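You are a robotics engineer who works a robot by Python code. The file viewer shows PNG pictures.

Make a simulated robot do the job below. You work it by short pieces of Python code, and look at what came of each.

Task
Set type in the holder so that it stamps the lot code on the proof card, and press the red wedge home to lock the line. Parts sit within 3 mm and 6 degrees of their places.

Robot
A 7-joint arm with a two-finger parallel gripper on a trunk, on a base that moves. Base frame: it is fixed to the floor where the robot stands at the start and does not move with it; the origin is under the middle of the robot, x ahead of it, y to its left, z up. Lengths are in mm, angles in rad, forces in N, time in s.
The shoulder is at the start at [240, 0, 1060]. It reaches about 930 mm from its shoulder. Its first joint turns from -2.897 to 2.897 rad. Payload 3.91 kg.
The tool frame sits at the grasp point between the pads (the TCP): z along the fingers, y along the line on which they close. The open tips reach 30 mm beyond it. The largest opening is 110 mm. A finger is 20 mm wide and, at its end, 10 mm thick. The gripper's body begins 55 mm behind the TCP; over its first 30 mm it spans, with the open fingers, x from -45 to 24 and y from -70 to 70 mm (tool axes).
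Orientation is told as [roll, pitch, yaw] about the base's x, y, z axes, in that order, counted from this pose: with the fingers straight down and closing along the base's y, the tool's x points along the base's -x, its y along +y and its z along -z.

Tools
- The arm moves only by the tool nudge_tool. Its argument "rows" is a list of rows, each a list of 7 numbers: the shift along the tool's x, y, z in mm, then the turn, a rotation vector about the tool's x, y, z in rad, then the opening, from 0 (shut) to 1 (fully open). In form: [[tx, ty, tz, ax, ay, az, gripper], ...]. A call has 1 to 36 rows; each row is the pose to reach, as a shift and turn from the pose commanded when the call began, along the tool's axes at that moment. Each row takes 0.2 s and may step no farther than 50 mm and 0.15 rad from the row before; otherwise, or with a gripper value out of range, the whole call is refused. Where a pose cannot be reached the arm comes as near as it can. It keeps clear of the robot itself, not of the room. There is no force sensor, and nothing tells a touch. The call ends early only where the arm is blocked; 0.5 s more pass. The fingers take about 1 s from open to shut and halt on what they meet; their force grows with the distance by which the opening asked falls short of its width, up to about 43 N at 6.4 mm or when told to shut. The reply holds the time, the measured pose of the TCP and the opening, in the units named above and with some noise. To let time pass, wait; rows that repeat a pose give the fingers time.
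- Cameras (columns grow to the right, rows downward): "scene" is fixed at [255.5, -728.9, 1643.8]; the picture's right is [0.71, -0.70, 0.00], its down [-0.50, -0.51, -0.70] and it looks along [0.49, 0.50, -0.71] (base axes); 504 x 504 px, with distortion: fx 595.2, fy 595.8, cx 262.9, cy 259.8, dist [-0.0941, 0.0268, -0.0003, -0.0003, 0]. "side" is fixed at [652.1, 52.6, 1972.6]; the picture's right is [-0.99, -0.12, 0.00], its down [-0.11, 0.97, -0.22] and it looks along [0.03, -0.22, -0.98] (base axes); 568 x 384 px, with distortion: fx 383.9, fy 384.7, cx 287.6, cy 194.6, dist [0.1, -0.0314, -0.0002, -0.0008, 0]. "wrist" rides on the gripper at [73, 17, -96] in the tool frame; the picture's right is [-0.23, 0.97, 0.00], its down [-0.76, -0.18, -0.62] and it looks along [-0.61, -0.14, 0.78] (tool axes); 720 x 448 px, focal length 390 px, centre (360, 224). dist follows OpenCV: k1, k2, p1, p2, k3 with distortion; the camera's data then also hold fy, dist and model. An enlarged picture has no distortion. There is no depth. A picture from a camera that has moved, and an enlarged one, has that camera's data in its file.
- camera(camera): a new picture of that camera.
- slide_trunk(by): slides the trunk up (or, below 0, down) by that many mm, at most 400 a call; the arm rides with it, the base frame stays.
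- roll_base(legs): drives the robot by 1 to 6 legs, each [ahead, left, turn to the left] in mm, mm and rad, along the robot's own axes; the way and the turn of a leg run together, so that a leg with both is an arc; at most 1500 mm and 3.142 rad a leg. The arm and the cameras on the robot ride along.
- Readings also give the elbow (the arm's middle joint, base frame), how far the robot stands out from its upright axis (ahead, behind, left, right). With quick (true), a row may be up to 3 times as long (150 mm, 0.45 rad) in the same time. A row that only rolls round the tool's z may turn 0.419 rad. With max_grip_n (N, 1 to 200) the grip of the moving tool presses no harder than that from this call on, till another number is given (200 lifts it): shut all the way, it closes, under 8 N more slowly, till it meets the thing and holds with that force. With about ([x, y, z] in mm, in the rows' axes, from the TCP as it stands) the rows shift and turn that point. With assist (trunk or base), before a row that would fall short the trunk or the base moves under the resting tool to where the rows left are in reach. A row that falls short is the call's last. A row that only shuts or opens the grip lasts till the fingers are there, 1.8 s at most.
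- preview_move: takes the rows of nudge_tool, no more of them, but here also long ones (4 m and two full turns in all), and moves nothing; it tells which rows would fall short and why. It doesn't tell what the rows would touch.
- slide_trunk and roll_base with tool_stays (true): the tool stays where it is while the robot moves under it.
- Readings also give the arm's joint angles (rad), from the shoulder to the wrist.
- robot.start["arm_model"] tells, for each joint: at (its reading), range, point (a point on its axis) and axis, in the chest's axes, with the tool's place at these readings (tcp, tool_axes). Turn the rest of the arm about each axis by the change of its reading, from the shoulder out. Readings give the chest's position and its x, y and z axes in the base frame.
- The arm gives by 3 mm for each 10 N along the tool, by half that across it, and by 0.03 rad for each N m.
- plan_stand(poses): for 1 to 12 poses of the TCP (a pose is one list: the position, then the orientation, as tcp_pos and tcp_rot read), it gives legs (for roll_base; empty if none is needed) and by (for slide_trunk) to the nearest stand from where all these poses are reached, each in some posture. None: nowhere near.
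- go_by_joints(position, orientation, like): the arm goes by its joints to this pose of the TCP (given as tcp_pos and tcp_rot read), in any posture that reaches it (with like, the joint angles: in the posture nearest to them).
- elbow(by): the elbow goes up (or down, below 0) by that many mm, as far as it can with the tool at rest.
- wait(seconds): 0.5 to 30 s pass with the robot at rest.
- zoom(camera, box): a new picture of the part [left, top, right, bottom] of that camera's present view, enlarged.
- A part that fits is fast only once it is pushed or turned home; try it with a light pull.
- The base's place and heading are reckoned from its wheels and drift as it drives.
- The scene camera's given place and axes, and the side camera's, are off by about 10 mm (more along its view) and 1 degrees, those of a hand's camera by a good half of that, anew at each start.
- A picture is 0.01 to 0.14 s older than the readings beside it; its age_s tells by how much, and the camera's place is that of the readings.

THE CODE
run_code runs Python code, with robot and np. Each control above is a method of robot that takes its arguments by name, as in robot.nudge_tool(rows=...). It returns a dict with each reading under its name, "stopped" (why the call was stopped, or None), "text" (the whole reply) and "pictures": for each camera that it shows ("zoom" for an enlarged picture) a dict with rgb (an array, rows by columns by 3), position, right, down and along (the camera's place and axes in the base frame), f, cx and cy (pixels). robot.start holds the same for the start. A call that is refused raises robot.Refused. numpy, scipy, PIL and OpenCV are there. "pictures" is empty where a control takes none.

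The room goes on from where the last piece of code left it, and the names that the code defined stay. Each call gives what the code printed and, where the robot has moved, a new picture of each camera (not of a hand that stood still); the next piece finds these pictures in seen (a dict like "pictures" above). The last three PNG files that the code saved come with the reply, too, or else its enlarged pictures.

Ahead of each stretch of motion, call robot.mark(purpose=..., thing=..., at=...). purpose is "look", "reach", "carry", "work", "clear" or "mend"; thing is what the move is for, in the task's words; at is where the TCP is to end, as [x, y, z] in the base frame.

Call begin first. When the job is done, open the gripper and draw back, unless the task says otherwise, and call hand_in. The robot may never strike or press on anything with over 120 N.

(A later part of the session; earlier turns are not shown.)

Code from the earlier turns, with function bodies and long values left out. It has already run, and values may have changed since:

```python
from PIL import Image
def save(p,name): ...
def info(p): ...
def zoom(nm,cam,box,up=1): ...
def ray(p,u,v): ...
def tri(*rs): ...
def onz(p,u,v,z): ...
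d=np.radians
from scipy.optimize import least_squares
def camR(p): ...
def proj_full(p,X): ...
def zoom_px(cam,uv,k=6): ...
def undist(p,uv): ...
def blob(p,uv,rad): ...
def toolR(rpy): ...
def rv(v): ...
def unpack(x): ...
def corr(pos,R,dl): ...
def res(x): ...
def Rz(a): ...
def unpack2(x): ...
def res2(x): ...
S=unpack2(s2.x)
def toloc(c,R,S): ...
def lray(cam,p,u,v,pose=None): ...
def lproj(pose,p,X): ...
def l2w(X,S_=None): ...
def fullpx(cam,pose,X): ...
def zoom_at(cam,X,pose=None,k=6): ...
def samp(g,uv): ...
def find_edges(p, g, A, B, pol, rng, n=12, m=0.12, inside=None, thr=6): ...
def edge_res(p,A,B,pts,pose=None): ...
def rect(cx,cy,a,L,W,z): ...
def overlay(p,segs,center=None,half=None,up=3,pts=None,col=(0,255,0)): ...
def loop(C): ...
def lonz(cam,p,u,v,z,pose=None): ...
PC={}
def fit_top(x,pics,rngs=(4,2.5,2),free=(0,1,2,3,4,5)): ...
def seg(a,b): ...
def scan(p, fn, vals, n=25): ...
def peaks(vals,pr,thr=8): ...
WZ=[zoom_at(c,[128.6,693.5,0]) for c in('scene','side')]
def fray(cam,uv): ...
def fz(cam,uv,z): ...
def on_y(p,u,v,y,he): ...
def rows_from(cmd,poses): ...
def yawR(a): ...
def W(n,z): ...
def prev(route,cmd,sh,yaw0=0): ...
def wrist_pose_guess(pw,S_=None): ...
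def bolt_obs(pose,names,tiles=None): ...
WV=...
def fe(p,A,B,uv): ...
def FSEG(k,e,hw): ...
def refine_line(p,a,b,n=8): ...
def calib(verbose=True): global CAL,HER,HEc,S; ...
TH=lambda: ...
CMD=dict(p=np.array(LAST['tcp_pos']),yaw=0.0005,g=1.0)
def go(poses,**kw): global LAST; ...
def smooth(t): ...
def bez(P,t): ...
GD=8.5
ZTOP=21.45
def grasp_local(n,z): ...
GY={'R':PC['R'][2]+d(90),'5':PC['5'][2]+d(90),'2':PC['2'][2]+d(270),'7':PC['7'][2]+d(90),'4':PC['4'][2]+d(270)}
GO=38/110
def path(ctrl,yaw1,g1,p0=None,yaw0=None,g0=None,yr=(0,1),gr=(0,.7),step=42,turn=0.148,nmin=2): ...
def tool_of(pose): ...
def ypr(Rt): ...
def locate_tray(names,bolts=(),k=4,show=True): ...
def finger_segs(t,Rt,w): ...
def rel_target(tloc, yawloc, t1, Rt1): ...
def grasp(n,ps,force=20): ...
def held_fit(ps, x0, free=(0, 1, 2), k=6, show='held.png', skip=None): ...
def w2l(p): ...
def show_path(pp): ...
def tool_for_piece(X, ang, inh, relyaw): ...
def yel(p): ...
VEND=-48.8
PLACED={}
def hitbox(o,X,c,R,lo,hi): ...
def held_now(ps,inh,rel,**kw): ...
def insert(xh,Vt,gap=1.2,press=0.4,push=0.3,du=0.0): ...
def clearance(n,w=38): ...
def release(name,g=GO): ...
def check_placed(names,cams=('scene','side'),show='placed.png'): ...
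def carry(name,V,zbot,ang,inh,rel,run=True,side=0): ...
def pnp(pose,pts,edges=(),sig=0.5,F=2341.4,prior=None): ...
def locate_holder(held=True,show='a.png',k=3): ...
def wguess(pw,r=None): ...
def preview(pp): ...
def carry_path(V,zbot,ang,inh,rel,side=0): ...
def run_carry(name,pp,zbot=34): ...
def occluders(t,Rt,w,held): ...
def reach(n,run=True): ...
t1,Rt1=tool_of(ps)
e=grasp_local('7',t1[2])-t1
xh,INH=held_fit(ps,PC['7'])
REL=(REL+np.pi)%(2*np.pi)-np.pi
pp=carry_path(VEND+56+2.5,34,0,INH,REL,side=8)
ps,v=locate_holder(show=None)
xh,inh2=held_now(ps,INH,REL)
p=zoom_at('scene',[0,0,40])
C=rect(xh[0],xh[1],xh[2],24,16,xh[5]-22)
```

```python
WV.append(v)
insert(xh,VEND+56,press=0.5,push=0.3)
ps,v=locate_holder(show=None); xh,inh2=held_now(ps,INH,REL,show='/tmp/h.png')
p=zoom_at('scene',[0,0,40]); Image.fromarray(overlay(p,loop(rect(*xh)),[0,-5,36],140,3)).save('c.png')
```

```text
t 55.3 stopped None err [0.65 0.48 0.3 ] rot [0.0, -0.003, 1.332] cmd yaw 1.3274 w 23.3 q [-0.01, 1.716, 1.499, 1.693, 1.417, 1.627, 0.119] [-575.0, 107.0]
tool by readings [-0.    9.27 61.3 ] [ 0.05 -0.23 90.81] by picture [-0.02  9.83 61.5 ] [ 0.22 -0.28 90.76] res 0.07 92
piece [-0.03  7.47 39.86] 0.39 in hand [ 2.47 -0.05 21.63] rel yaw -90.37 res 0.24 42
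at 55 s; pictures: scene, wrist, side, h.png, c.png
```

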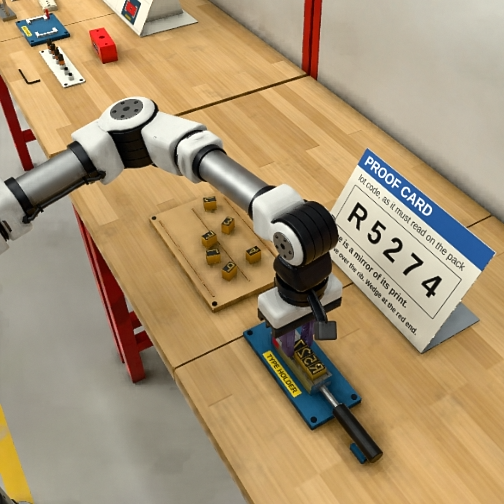

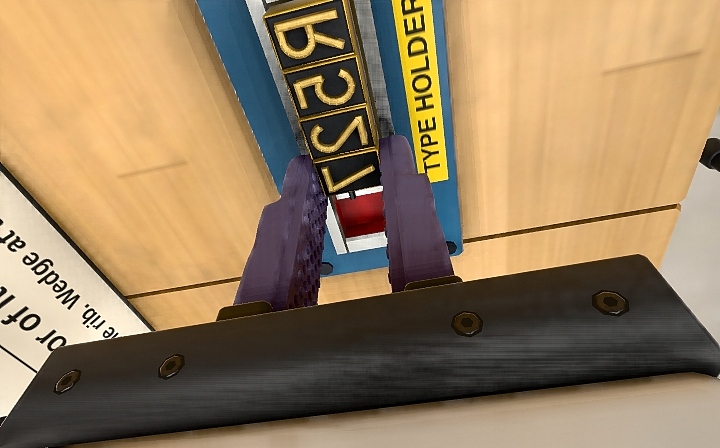

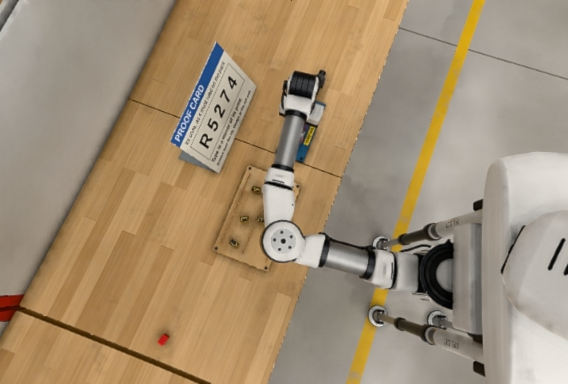

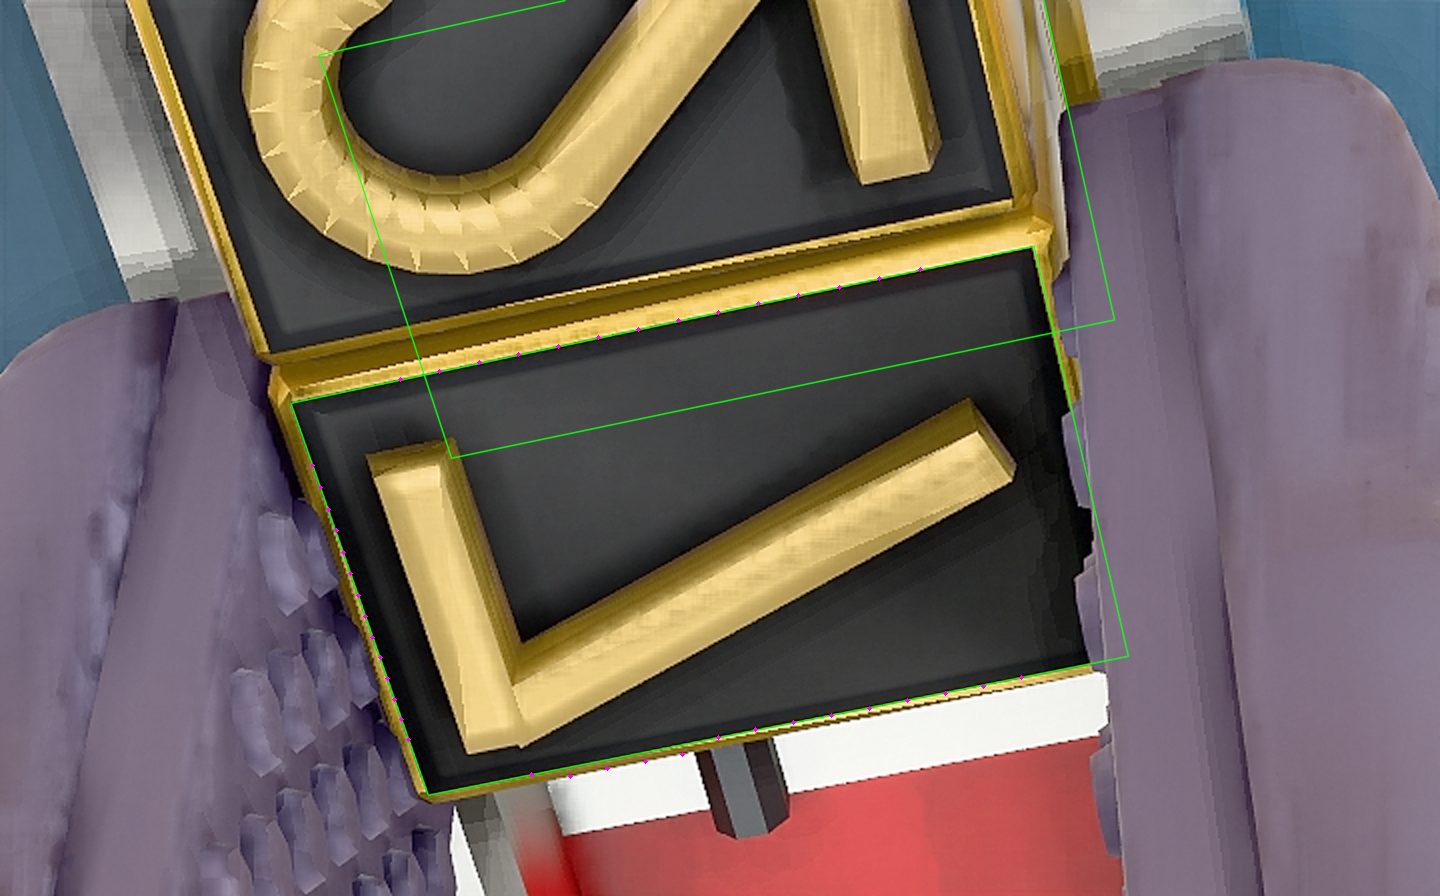

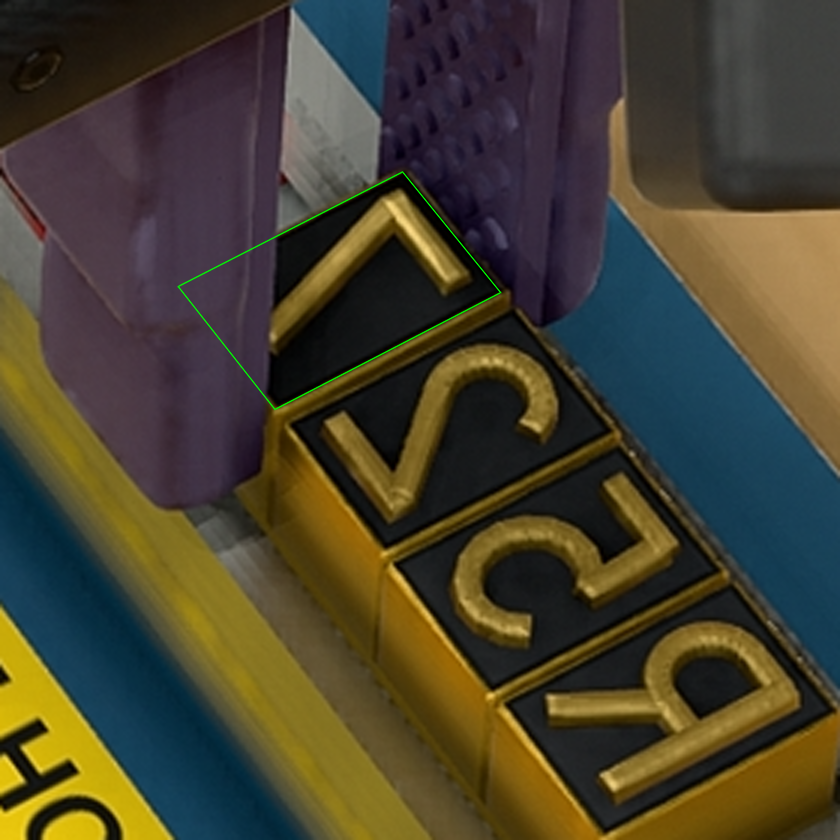

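```python
PLACED['7']=xh[1]
release('type 7'); reach('4'); check_placed('R527');
```

```text
t 56.1 stopped None err [-1.05 -1.12  0.8 ] rot [-0.001, -0.003, 1.33] cmd yaw 1.3274 w 38.7 q [-0.007, 1.717, 1.501, 1.689, 1.417, 1.627, 0.12] [-575.0, 107.0]
   [-0.  9. 72.] 91 0.35;   [ 0. 11. 86.] 91 0.35;   [  2.  20. 100.] 91 0.35;   [  7.  40. 111.] 91 0.35;   [ 16.  75. 116.] 92 0.35;   [ 26. 118. 116.] 92 0.35;   [ 37. 162. 111.] 93 0.35;   [ 45. 196. 102.] 93 0.35;   [ 50. 216.  90.] 93 0.35;   [ 52. 225.  79.] 94 0.35;   [ 53. 227.  71.] 94 0.35;   [ 53. 227.  65.] 94 0.35;
t 58.9 stopped None err [-0.08 -0.17  0.16] rot [-0.001, 0.002, 1.393] cmd yaw 1.3945 w 38.7 q [-0.51, 1.67, 1.44, 1.813, 1.442, 1.672, 0.433] [-575.0, 107.0]
R [  0.1  -41.02  39.77] 0.25 0.24
5 [ -0.08 -25.01  39.78] 0.44 0.26
2 [ 0.19 -9.01 39.78] 0.44 0.27
7 [-0.09  7.04 39.75] 0.68 0.26
at 59 s; pictures: scene, wrist, side, placed.png
```

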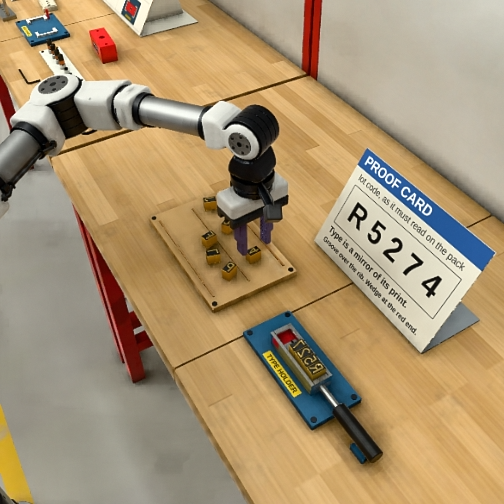

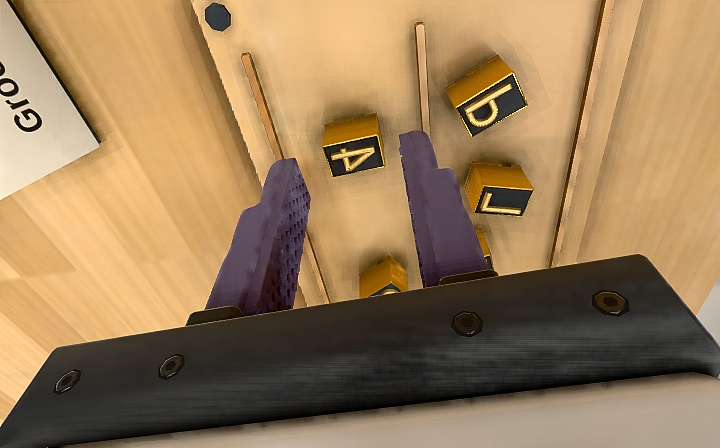

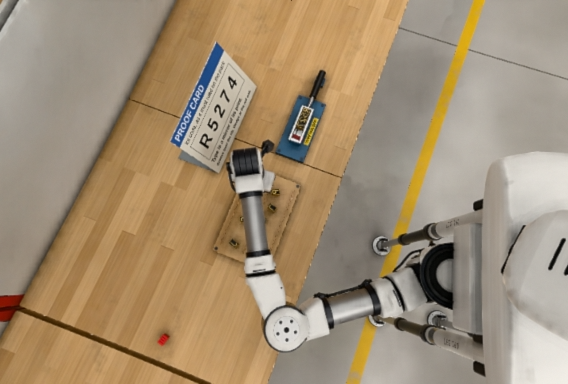

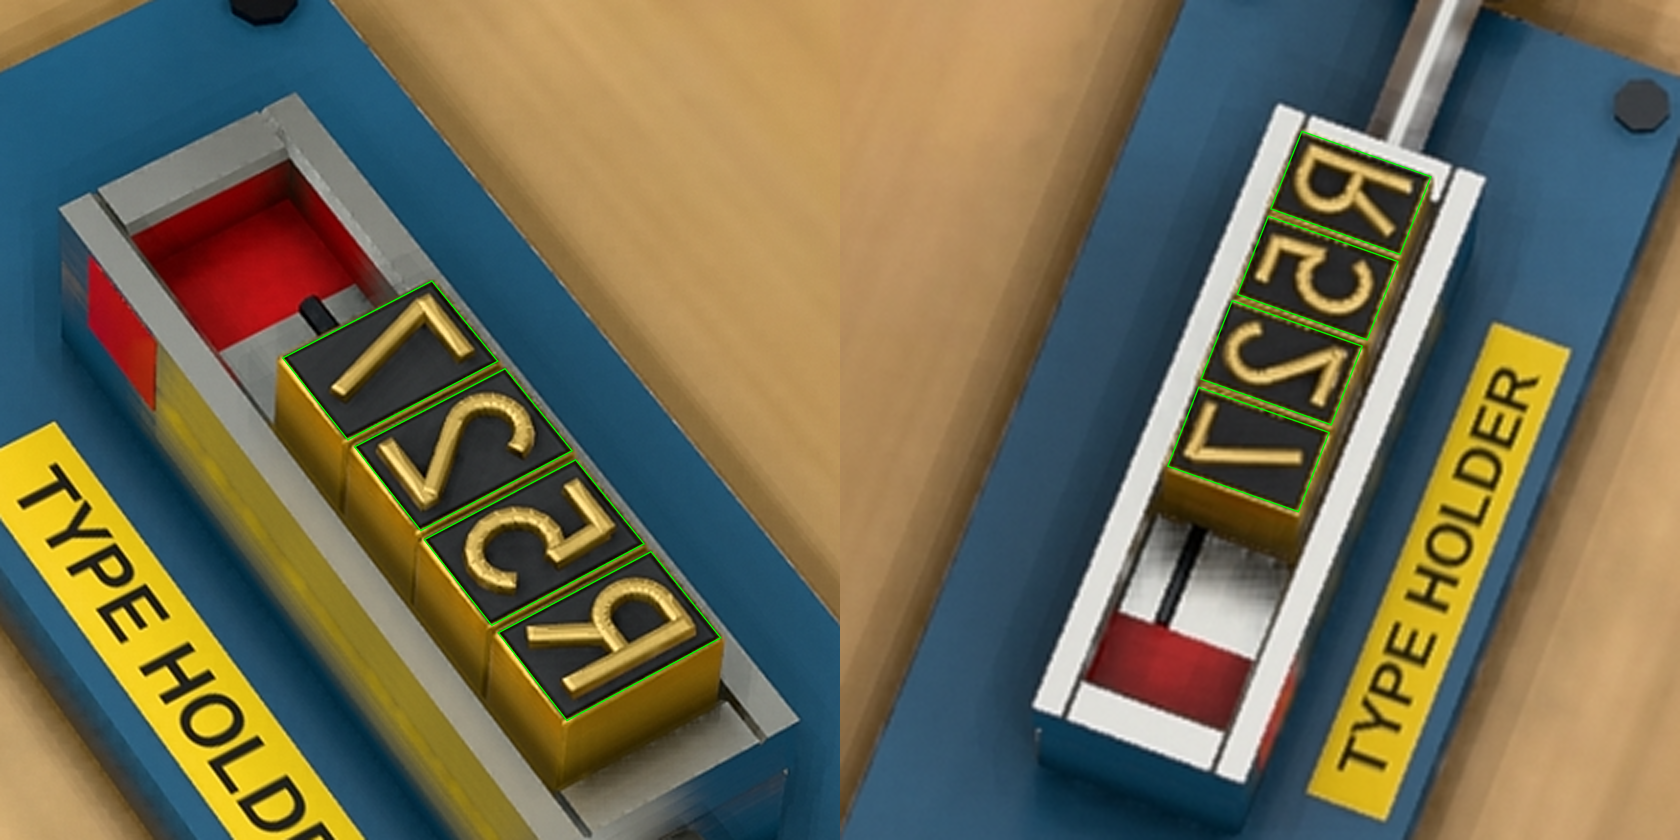

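```python
ps,v,pics=locate_tray('4PL',bolts=['tb3']); WV.append(v)
t1,Rt1=tool_of(ps); e=grasp_local('4',t1[2])-t1; print('lateral',e)
assert np.linalg.norm(e)<3 and abs(t1[2]-65.5)<2
grasp('4',ps)
ps,v,pics=locate_tray('PL',bolts=['tb3'],show=False); xh,INH=held_fit(ps,PC['4']); REL=xh[2]-d(ypr(tool_of(ps)[1])[2])
print(np.degrees(REL))
pp=carry_path(VEND+72+2.5,34,0,INH,REL,side=8); show_path(pp); print(len(pp)); preview(pp)
```

```text
tool by readings [ 52.78 227.11  65.75] [-0.09  0.05 94.3 ] by picture [ 52.86 227.58  65.3 ] [ 0.21  0.27 94.39] res 0.24
lateral [-0.07 -0.39  0.  ]
t 61.5 stopped None err [0.39 0.58 1.1 ] rot [-0.001, 0.002, 1.393] cmd yaw 1.3947 w 23.4 q [-0.513, 1.646, 1.473, 1.826, 1.473, 1.644, 0.429] [-575.0, 107.0]
tool by readings [ 52.81 227.06  43.78] [-0.11 -0.02 94.28] by picture [ 52.4  227.13  43.68] [-0.06  0.15 94.31] res 0.19
piece [ 52.21 230.22  21.45] -175.72 in hand [-3.15 -0.02 22.22] rel yaw -270.03 res 0.3 42
-270.0298598465779
   [ 53. 227.  49.] 94 0.0;   [ 53. 227.  56.] 94 0.0;   [ 53. 226.  64.] 100 0.0;   [ 52. 226.  72.] 107 0.0;   [ 52. 224.  81.] 114 0.0;   [ 51. 221.  90.] 121 0.0;   [ 50. 216.  97.] 129 0.0;   [ 48. 209. 105.] 137 0.0;   [ 45. 199. 111.] 145 0.0;   [ 42. 187. 116.] 153 0.0;   [ 38. 173. 120.] 161 0.0;   [ 33. 157. 123.] 169 0.0;   [ 29. 140. 124.] 177 0.0;   [ 24. 122. 125.] 185 0.0;   [ 19. 105. 124.] 193 0.0;   [ 15.  88. 122.] 202 0.0;   [ 11.  74. 120.] 210 0.0;   [  8.  61. 116.] 218 0.0;   [  5.  51. 112.] 226 0.0;   [  3.  43. 108.] 233 0.0;   [  2.  38. 103.] 241 0.0;   [ 1. 34. 98.] 248 0.0;   [ 0. 32. 93.] 256 0.0;   [ 0. 30. 89.] 263 0.0;   [ 0. 30. 84.] 269 0.0;   [ 0. 29. 81.] 270 0.0;   [ 0. 29. 78.] 270 0.0;
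27
every row is in reach
at 62 s; pictures: scene, wrist, side, tiles.png, held.png
```

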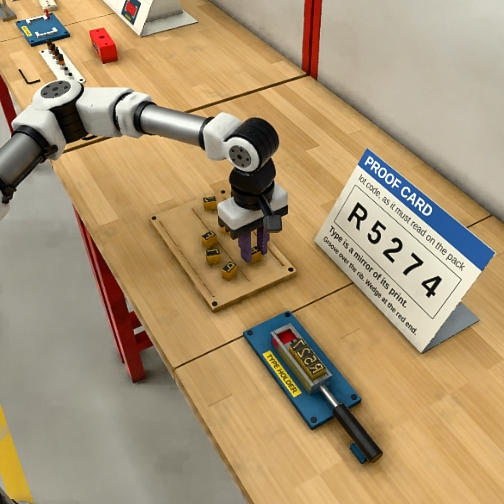

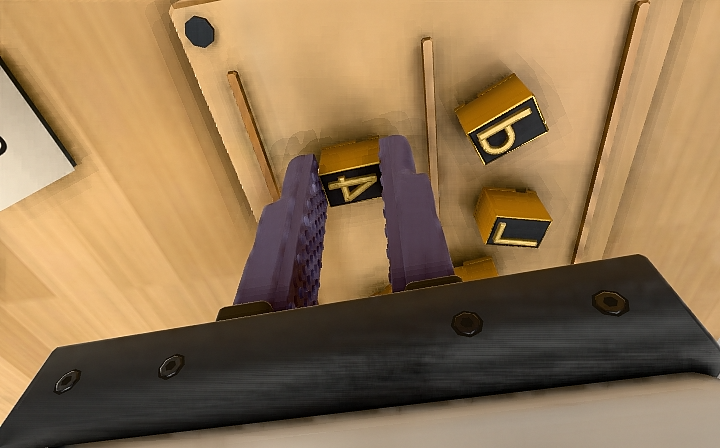

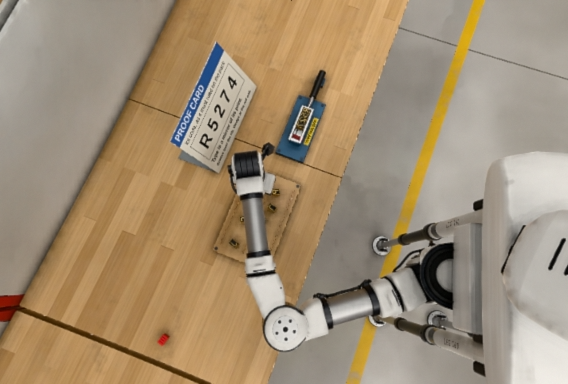

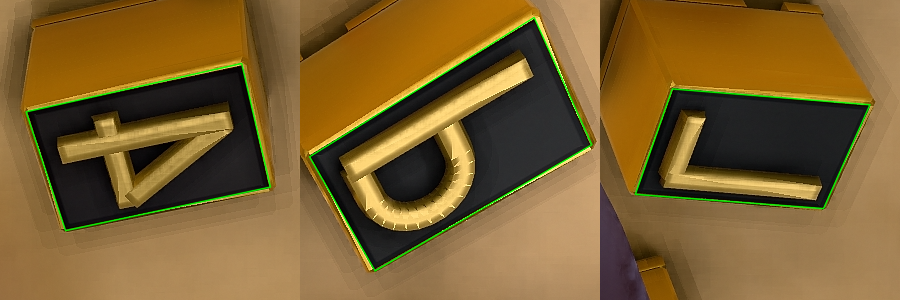

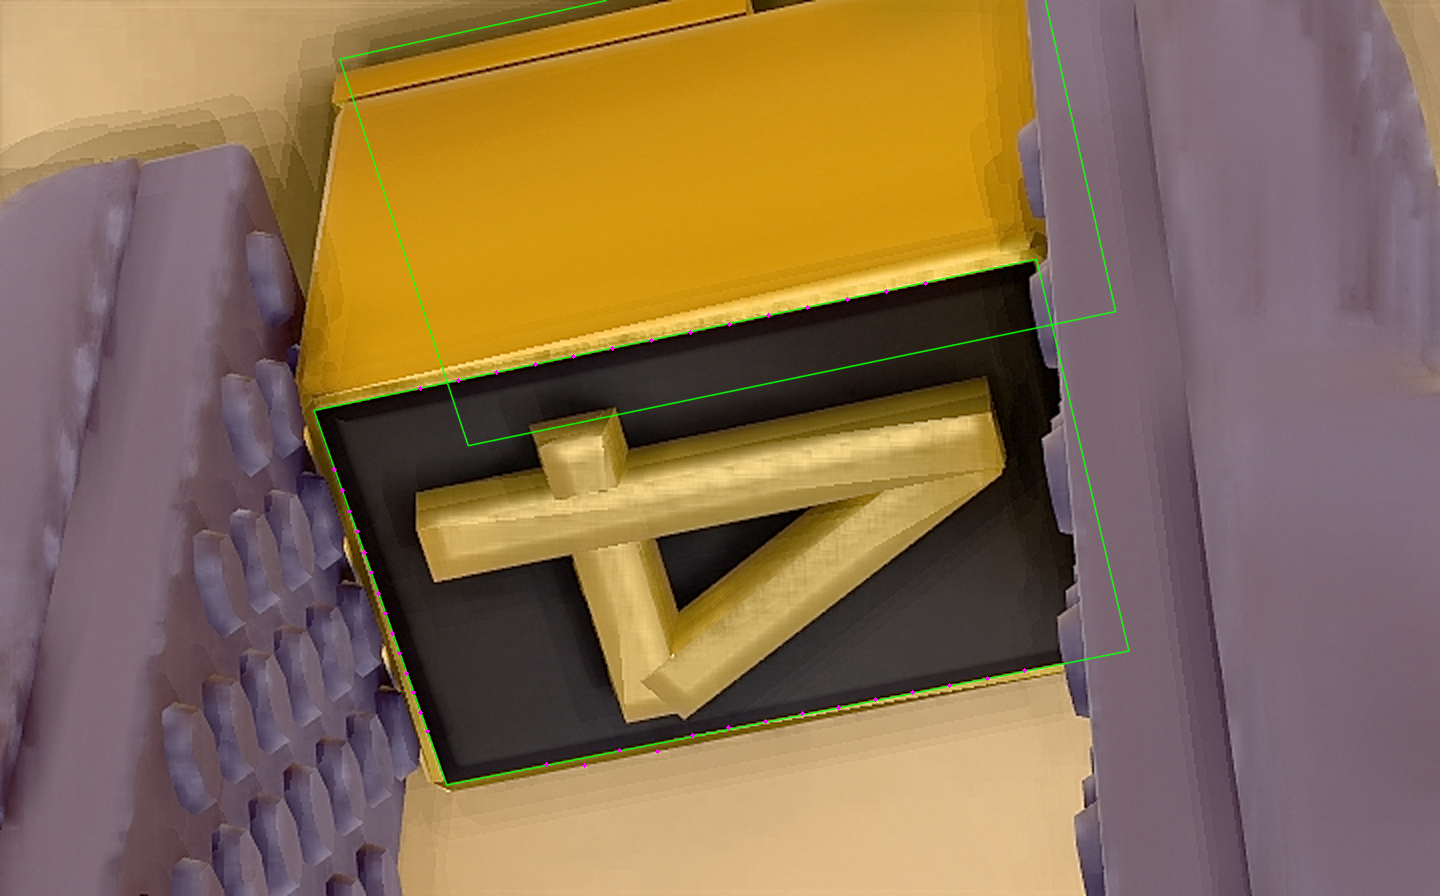

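```python
run_carry('type 4',pp)
ps,v=locate_holder(); xh,inh2=held_now(ps,INH,REL)
p=zoom_at('scene',[0,15,40]); C=rect(xh[0],xh[1],xh[2],24,16,xh[5]-22); Image.fromarray(overlay(p,loop(rect(*xh))+loop(C),[0,15,42],130,3)).save('c.png')
```

```text
t 67.2 stopped None err [ 0.26 -0.17 -0.08] rot [0.001, -0.001, -1.822] cmd yaw -1.8233 w 23.4 q [-0.066, 1.927, 1.632, 1.723, 1.225, 1.463, -2.944] [-575.0, 107.0]
tool by readings [ 0.13 28.81 78.43] [ -0.04  -0.   -89.94] by picture [ 0.58 29.03 78.26] [ -0.16  -0.08 -89.94] res 0.07 48
piece [ 0.49 25.89 56.05] -360.02 in hand [-3.11 -0.03 22.22] rel yaw -270.08 res 0.09 42
at 67 s; pictures: scene, wrist, side, a.png, held.png, c.png
```

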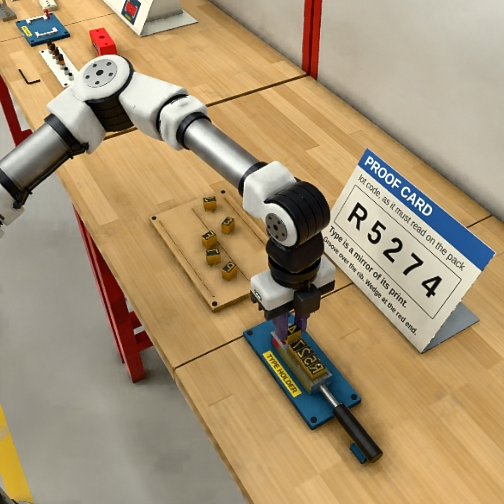

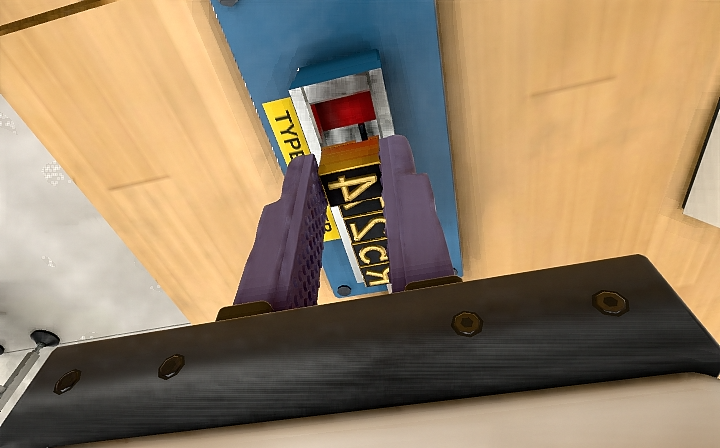

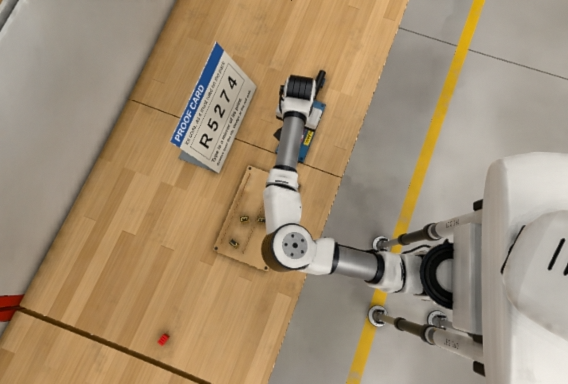

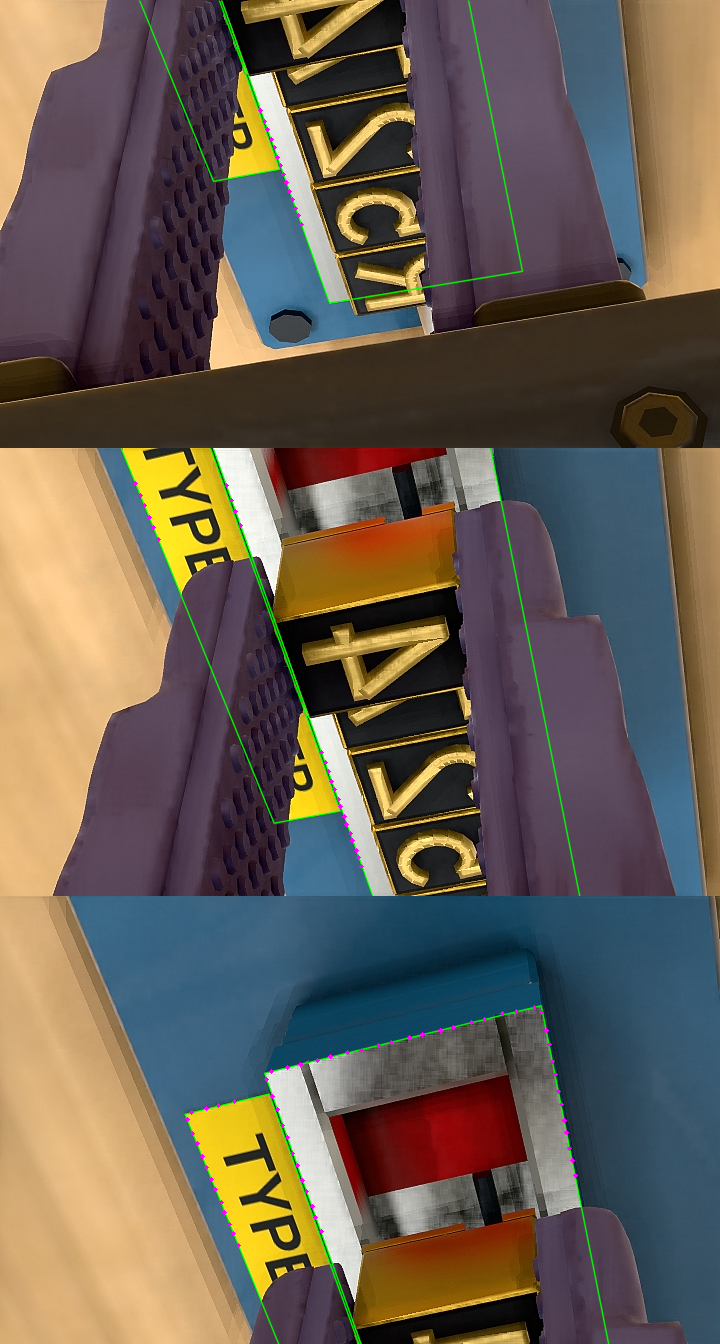

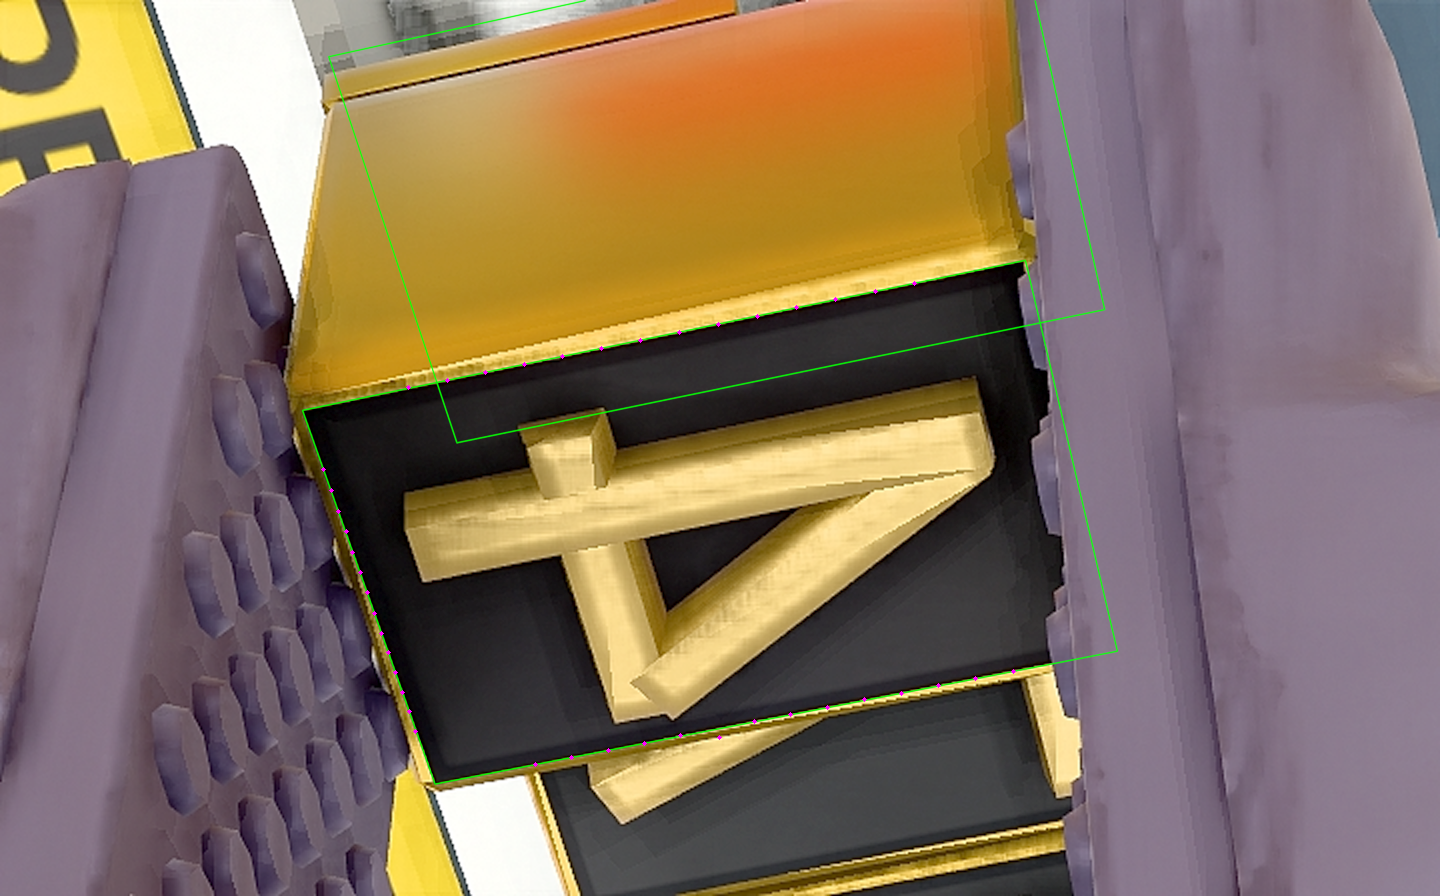

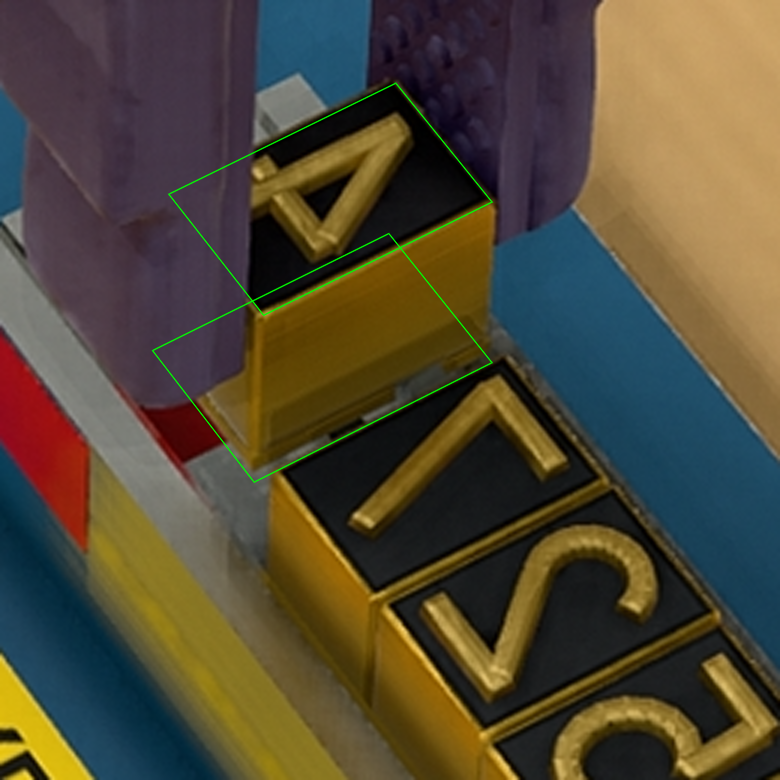

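```python
WV.append(v)
insert(xh,VEND+72,press=0.6,push=0.4)
ps,v=locate_holder(show=None); xh,inh2=held_now(ps,INH,REL,show='/tmp/h.png')
p=zoom_at('scene',[0,0,40]); Image.fromarray(overlay(p,loop(rect(*xh)),[0,0,36],170,3)).save('c.png')
# wedge from the start pictures
def redness(p): a=p['rgb'].astype(float); return a[...,0]
xw=np.array([128.6,693.5,d(75.5),23.6,15.8,9.0])
for rng in(3,2):
    C=rect(*xw); E=[(p,i,find_edges(p,p['rgb'].astype(float)[...,0]-p['rgb'].astype(float)[...,1],A,B,-1,rng,inside=C.mean(0),m=.15)) for p in WZ for i,(A,B) in enumerate(loop(C))]
    s_=least_squares(lambda x:np.concatenate([edge_res(p,*loop(rect(*x))[i],e) for p,i,e in E]),xw,loss='soft_l1',f_scale=.3); xw=s_.x
print(xw,np.degrees(xw[2]),np.median(np.abs(s_.fun)))
Image.fromarray(np.hstack([overlay(WZ[0],loop(rect(*xw)),[128.6,693.5,0],50,6),overlay(WZ[1],loop(rect(*xw)),[128.6,693.5,0],50,6)])).save('wedge2.png')
```

```text
t 68.9 stopped None err [ 1.42 -0.4   0.92] rot [0.001, 0.0, -1.821] cmd yaw -1.823 w 23.4 q [-0.054, 1.909, 1.658, 1.73, 1.248, 1.438, -2.957] [-575.0, 107.0]
tool by readings [ 0.11 25.75 61.63] [  0.     0.11 -89.95] by picture [-0.22 26.42 61.81] [ -0.1    0.02 -89.92] res 0.07 35
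piece [-0.28 23.32 39.59] -359.99 in hand [-3.11 -0.02 22.22] rel yaw -270.07 res 0.14 42
[128.57 693.74   1.33  24.26  16.23   8.71] 76.14345846419492 0.0532157679230124
at 69 s; pictures: scene, wrist, side, h.png, c.png, wedge2.png
```

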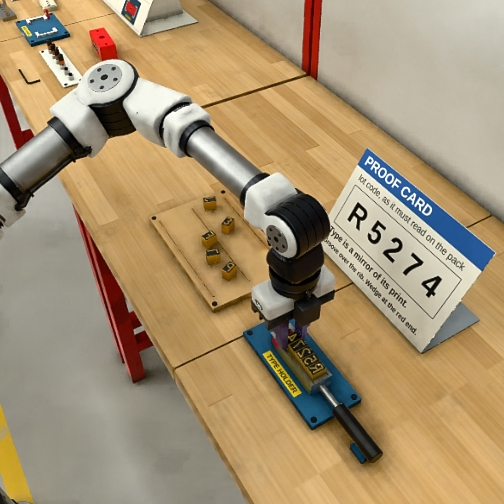

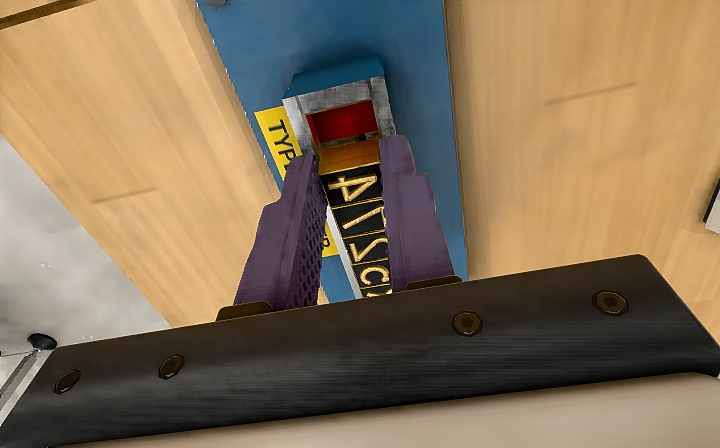

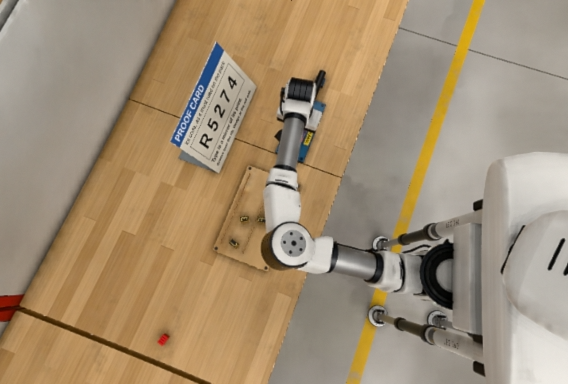

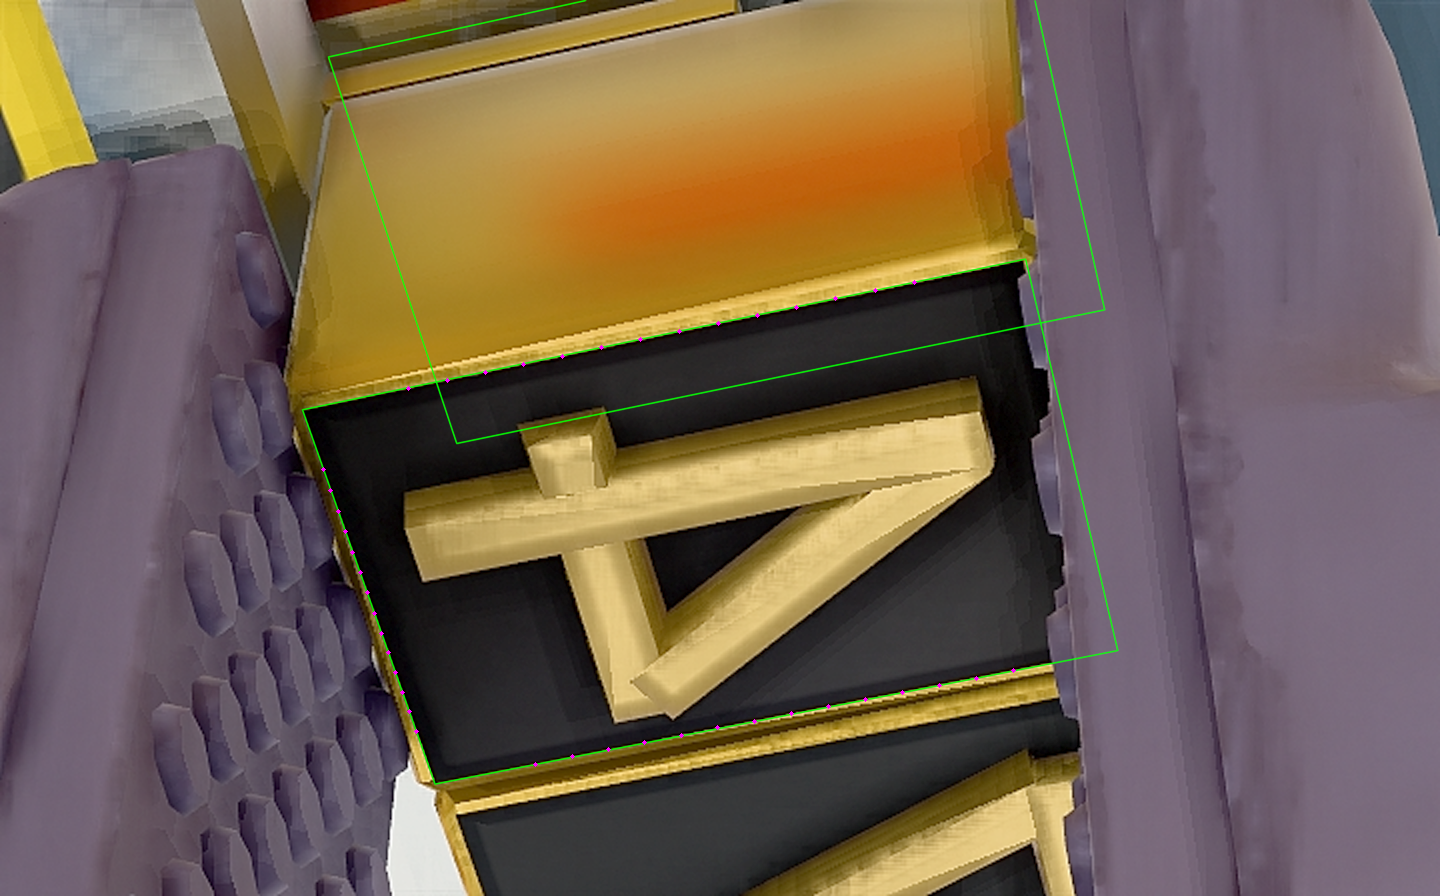

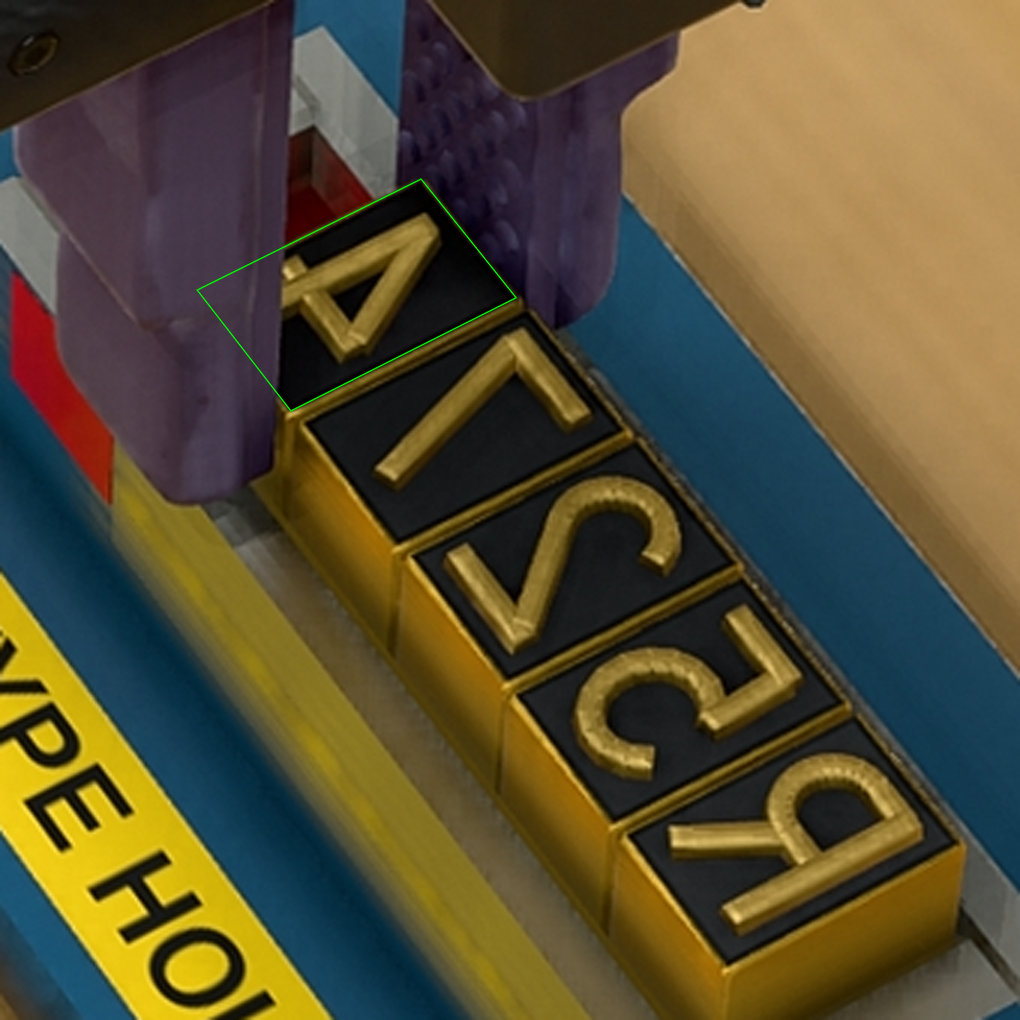

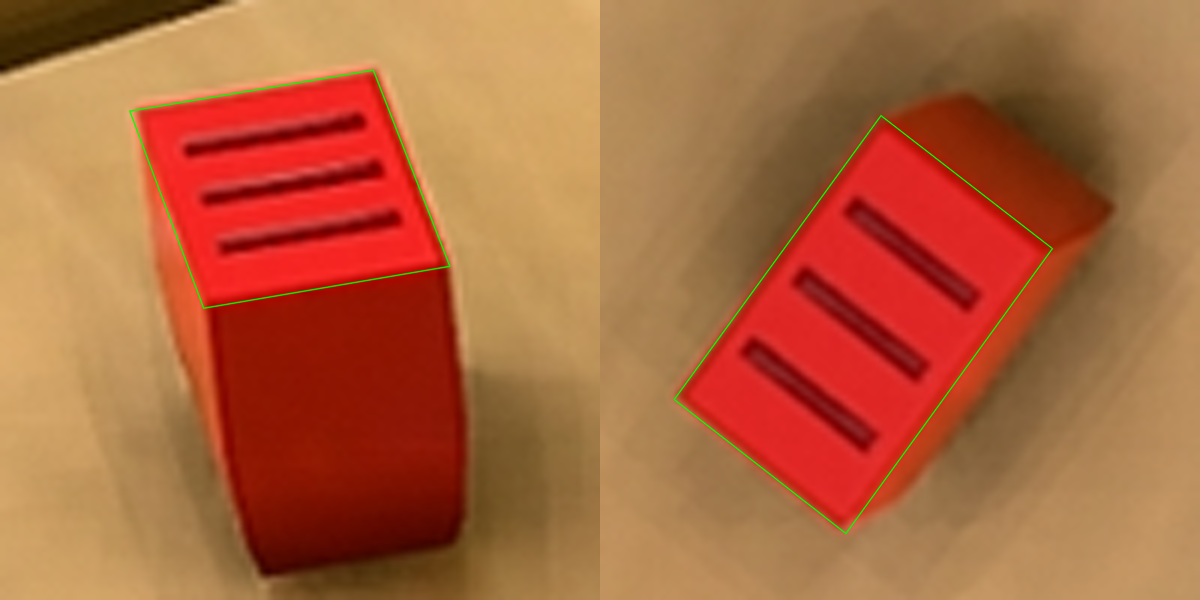

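```python
PLACED['4']=xh[1]
calib()
PC['W']=xw.copy(); GY['W']=xw[2]+d(90); WTOP=8.8
tgt=l2w(grasp_local('W',WTOP+30+18)); p0=CMD['p']; up=np.array([0,0,1.])
pp=path([p0+80*up,p0+85*up,tgt+90*up,tgt+35*up,tgt],GY['W']+TH(),GO,g0=GO,yr=(0.1,.93),step=48); show_path(pp); print(len(pp)); preview(pp+[(tgt-28*up,GY['W']+TH(),GO)])
```

```text
cost 55.2 o [ 669.3  -400.11  871.59] [0.2  0.17 0.38] ang [  0.01  -0.09 -14.52] HE [  75.06   20.58 -100.98] [0.14 0.18 0.37] [-0.29 -0.04  0.41] pad [0.61 9.67]
view noise [[-0.7  0.   0.4 -1.3  0.7 -1.2]
 [ 0.3 -0.5 -0.1 -0.3 -0.1  0.3]
 [-0.1  1.   0.2  1.5  1.6 -1.5]
 [-0.  -0.3  0.6  0.3  1.5  0.1]
 [ 0.   0.2 -0.2 -0.3  0.1  0.5]
 [ 0.2  0.  -0.  -0.2  0.2 -0. ]]
   [-0. 26. 66.] 270 0.35;   [-0. 26. 71.] 270 0.35;   [-0. 26. 77.] 270 0.35;   [-0. 27. 83.] 269 0.35;   [ 0. 29. 90.] 266 0.35;   [ 1. 33. 96.] 263 0.35;   [  2.  39. 102.] 259 0.35;   [  4.  47. 108.] 256 0.35;   [  6.  59. 114.] 253 0.35;   [  9.  76. 119.] 249 0.35;   [ 13.  97. 123.] 246 0.35;   [ 18. 122. 127.] 242 0.35;   [ 24. 153. 130.] 239 0.35;   [ 30. 188. 132.] 235 0.35;   [ 38. 227. 133.] 231 0.35;   [ 46. 270. 133.] 228 0.35;   [ 54. 314. 133.] 224 0.35;   [ 63. 360. 132.] 220 0.35;   [ 71. 406. 130.] 216 0.35;   [ 80. 451. 127.] 213 0.35;   [ 88. 493. 123.] 209 0.35;   [ 95. 533. 119.] 205 0.35;   [102. 568. 114.] 202 0.35;   [108. 598. 109.] 198 0.35;   [112. 624. 104.] 194 0.35;   [116. 645.  98.] 191 0.35;   [119. 661.  93.] 187 0.35;   [122. 673.  87.] 184 0.35;   [123. 682.  82.] 180 0.35;   [124. 688.  77.] 177 0.35;   [125. 691.  72.] 174 0.35;   [125. 693.  68.] 171 0.35;   [126. 694.  64.] 168 0.35;   [126. 694.  61.] 166 0.35;   [126. 694.  59.] 166 0.35;   [126. 694.  57.] 166 0.35;
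36
Traceback (most recent call last):
  File "code46", line 6, in <module>
    pp=path([p0+80*up,p0+85*up,tgt+90*up,tgt+35*up,tgt],GY['W']+TH(),GO,g0=GO,yr=(0.1,.93),step=48); show_path(pp); print(len(pp)); preview(pp+[(tgt-28*up,GY['W']+TH(),GO)])
                                                                                                                                    ~~~~~~~^^^^^^^^^^^^^^^^^^^^^^^^^^^^^^^^^^
  File "code34", line 8, in preview
    Rc=yawR(CMD['yaw']); rows=[[*map(float,Rc.T@(p-CMD['p'])),0.,0.,float(-(a-CMD['yaw'])),float(g)] for p,a,g in pp]; print(robot.preview_move(rows=rows)['text'])
                                                                                                                             ~~~~~~~~~~~~~~~~~~^^^^^^^^^^^
Refused: the rows must be a list of 1 to 36 entries
at 69 s; pictures: none, as the robot has not moved
```

```python
def path2(ctrl,yaw1,g1,g0=None,yr=(0.12,.92),vmax=46,acc=11):
    g0=CMD['g'] if g0 is None else g0; yaw0=CMD['yaw']
    C=np.array([bez([CMD['p']]+list(ctrl),u) for u in np.linspace(0,1,600)]); sl=np.r_[0,np.cumsum(np.linalg.norm(np.diff(C,axis=0),axis=1))]
    for n in range(3,37):
        k=np.arange(1,n+1); v=np.minimum(np.minimum(k*acc,(n+1-k)*acc*0.6),vmax)
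        if v.sum()<sl[-1]: continue
        ss=np.cumsum(v)/v.sum()*sl[-1]; t=k/n; ya=np.clip((t-yr[0])/(yr[1]-yr[0]),0,1); ya=.8*ya+.2*smooth(ya); ys=yaw0+(yaw1-yaw0)*ya
        if np.abs(np.diff(np.r_[yaw0,ys])).max()>0.148: continue
        return [(np.array([np.interp(x,sl,C[:,i]) for i in range(3)]),y,g0+(g1-g0)*min(tt/.7,1)) for x,y,tt in zip(ss,ys,t)]
pp=path2([p0+70*up,p0+80*up,p0+80*up+40*S['R'][:,1],tgt+90*up,tgt+55*up,tgt+25*up,tgt],GY['W']+TH(),GO,g0=GO); show_path(pp); print(len(pp))
Rc=yawR(CMD['yaw']); txt=robot.preview_move(rows=[[*map(float,Rc.T@(p-CMD['p'])),0.,0.,float(-(a-CMD['yaw'])),float(g)] for p,a,g in pp+[(tgt-28*up,GY['W']+TH(),GO)]])['text']; print(txt)
assert 'every row is in reach' in txt
release('type 4')
robot.mark(purpose='reach',thing='red wedge',at=l2w(grasp_local('W',WTOP+30-GD)).round(0).tolist()); go(pp)
check_placed('R5274');
```

```text
[-0. 26. 72.] 270 0.35;   [-0. 27. 92.] 270 0.35;   [  2.  44. 117.] 268 0.35;   [  9.  83. 128.] 263 0.35;   [ 17. 126. 132.] 258 0.35;   [ 24. 168. 134.] 252 0.35;   [ 32. 211. 135.] 246 0.35;   [ 40. 254. 135.] 240 0.35;   [ 48. 296. 135.] 234 0.35;   [ 57. 339. 134.] 227 0.35;   [ 65. 381. 132.] 221 0.35;   [ 73. 424. 130.] 214 0.35;   [ 81. 467. 128.] 208 0.35;   [ 89. 509. 125.] 202 0.35;   [ 98. 551. 120.] 195 0.35;   [106. 594. 115.] 189 0.35;   [113. 630. 108.] 183 0.35;   [119. 659. 100.] 178 0.35;   [123. 681.  89.] 172 0.35;   [125. 693.  75.] 167 0.35;   [126. 694.  63.] 166 0.35;   [126. 694.  57.] 166 0.35;
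22
every row is in reach
t 69.6 stopped None err [-0.18 -0.8  -0.58] rot [-0.001, 0.002, -1.823] cmd yaw -1.823 w 38.1 q [-0.052, 1.909, 1.658, 1.73, 1.248, 1.438, -2.96] [-575.0, 107.0]
t 74.4 stopped None err [-0.71 -0.03  2.26] rot [0.004, 0.0, 2.644] cmd yaw 2.6463 w 38.1 q [-0.77, 1.665, 1.51, 0.815, 1.541, 1.681, 0.447] [-575.0, 107.0]
R [  0.09 -41.01  39.76] 0.28 0.22
5 [ -0.11 -25.04  39.83] 0.54 0.28
2 [ 0.16 -9.03 39.77] 0.57 0.28
7 [-0.17  7.   39.71] 0.54 0.23
4 [-0.53 23.   39.76] 0.53 0.24
at 74 s; pictures: scene, wrist, side, placed.png
```

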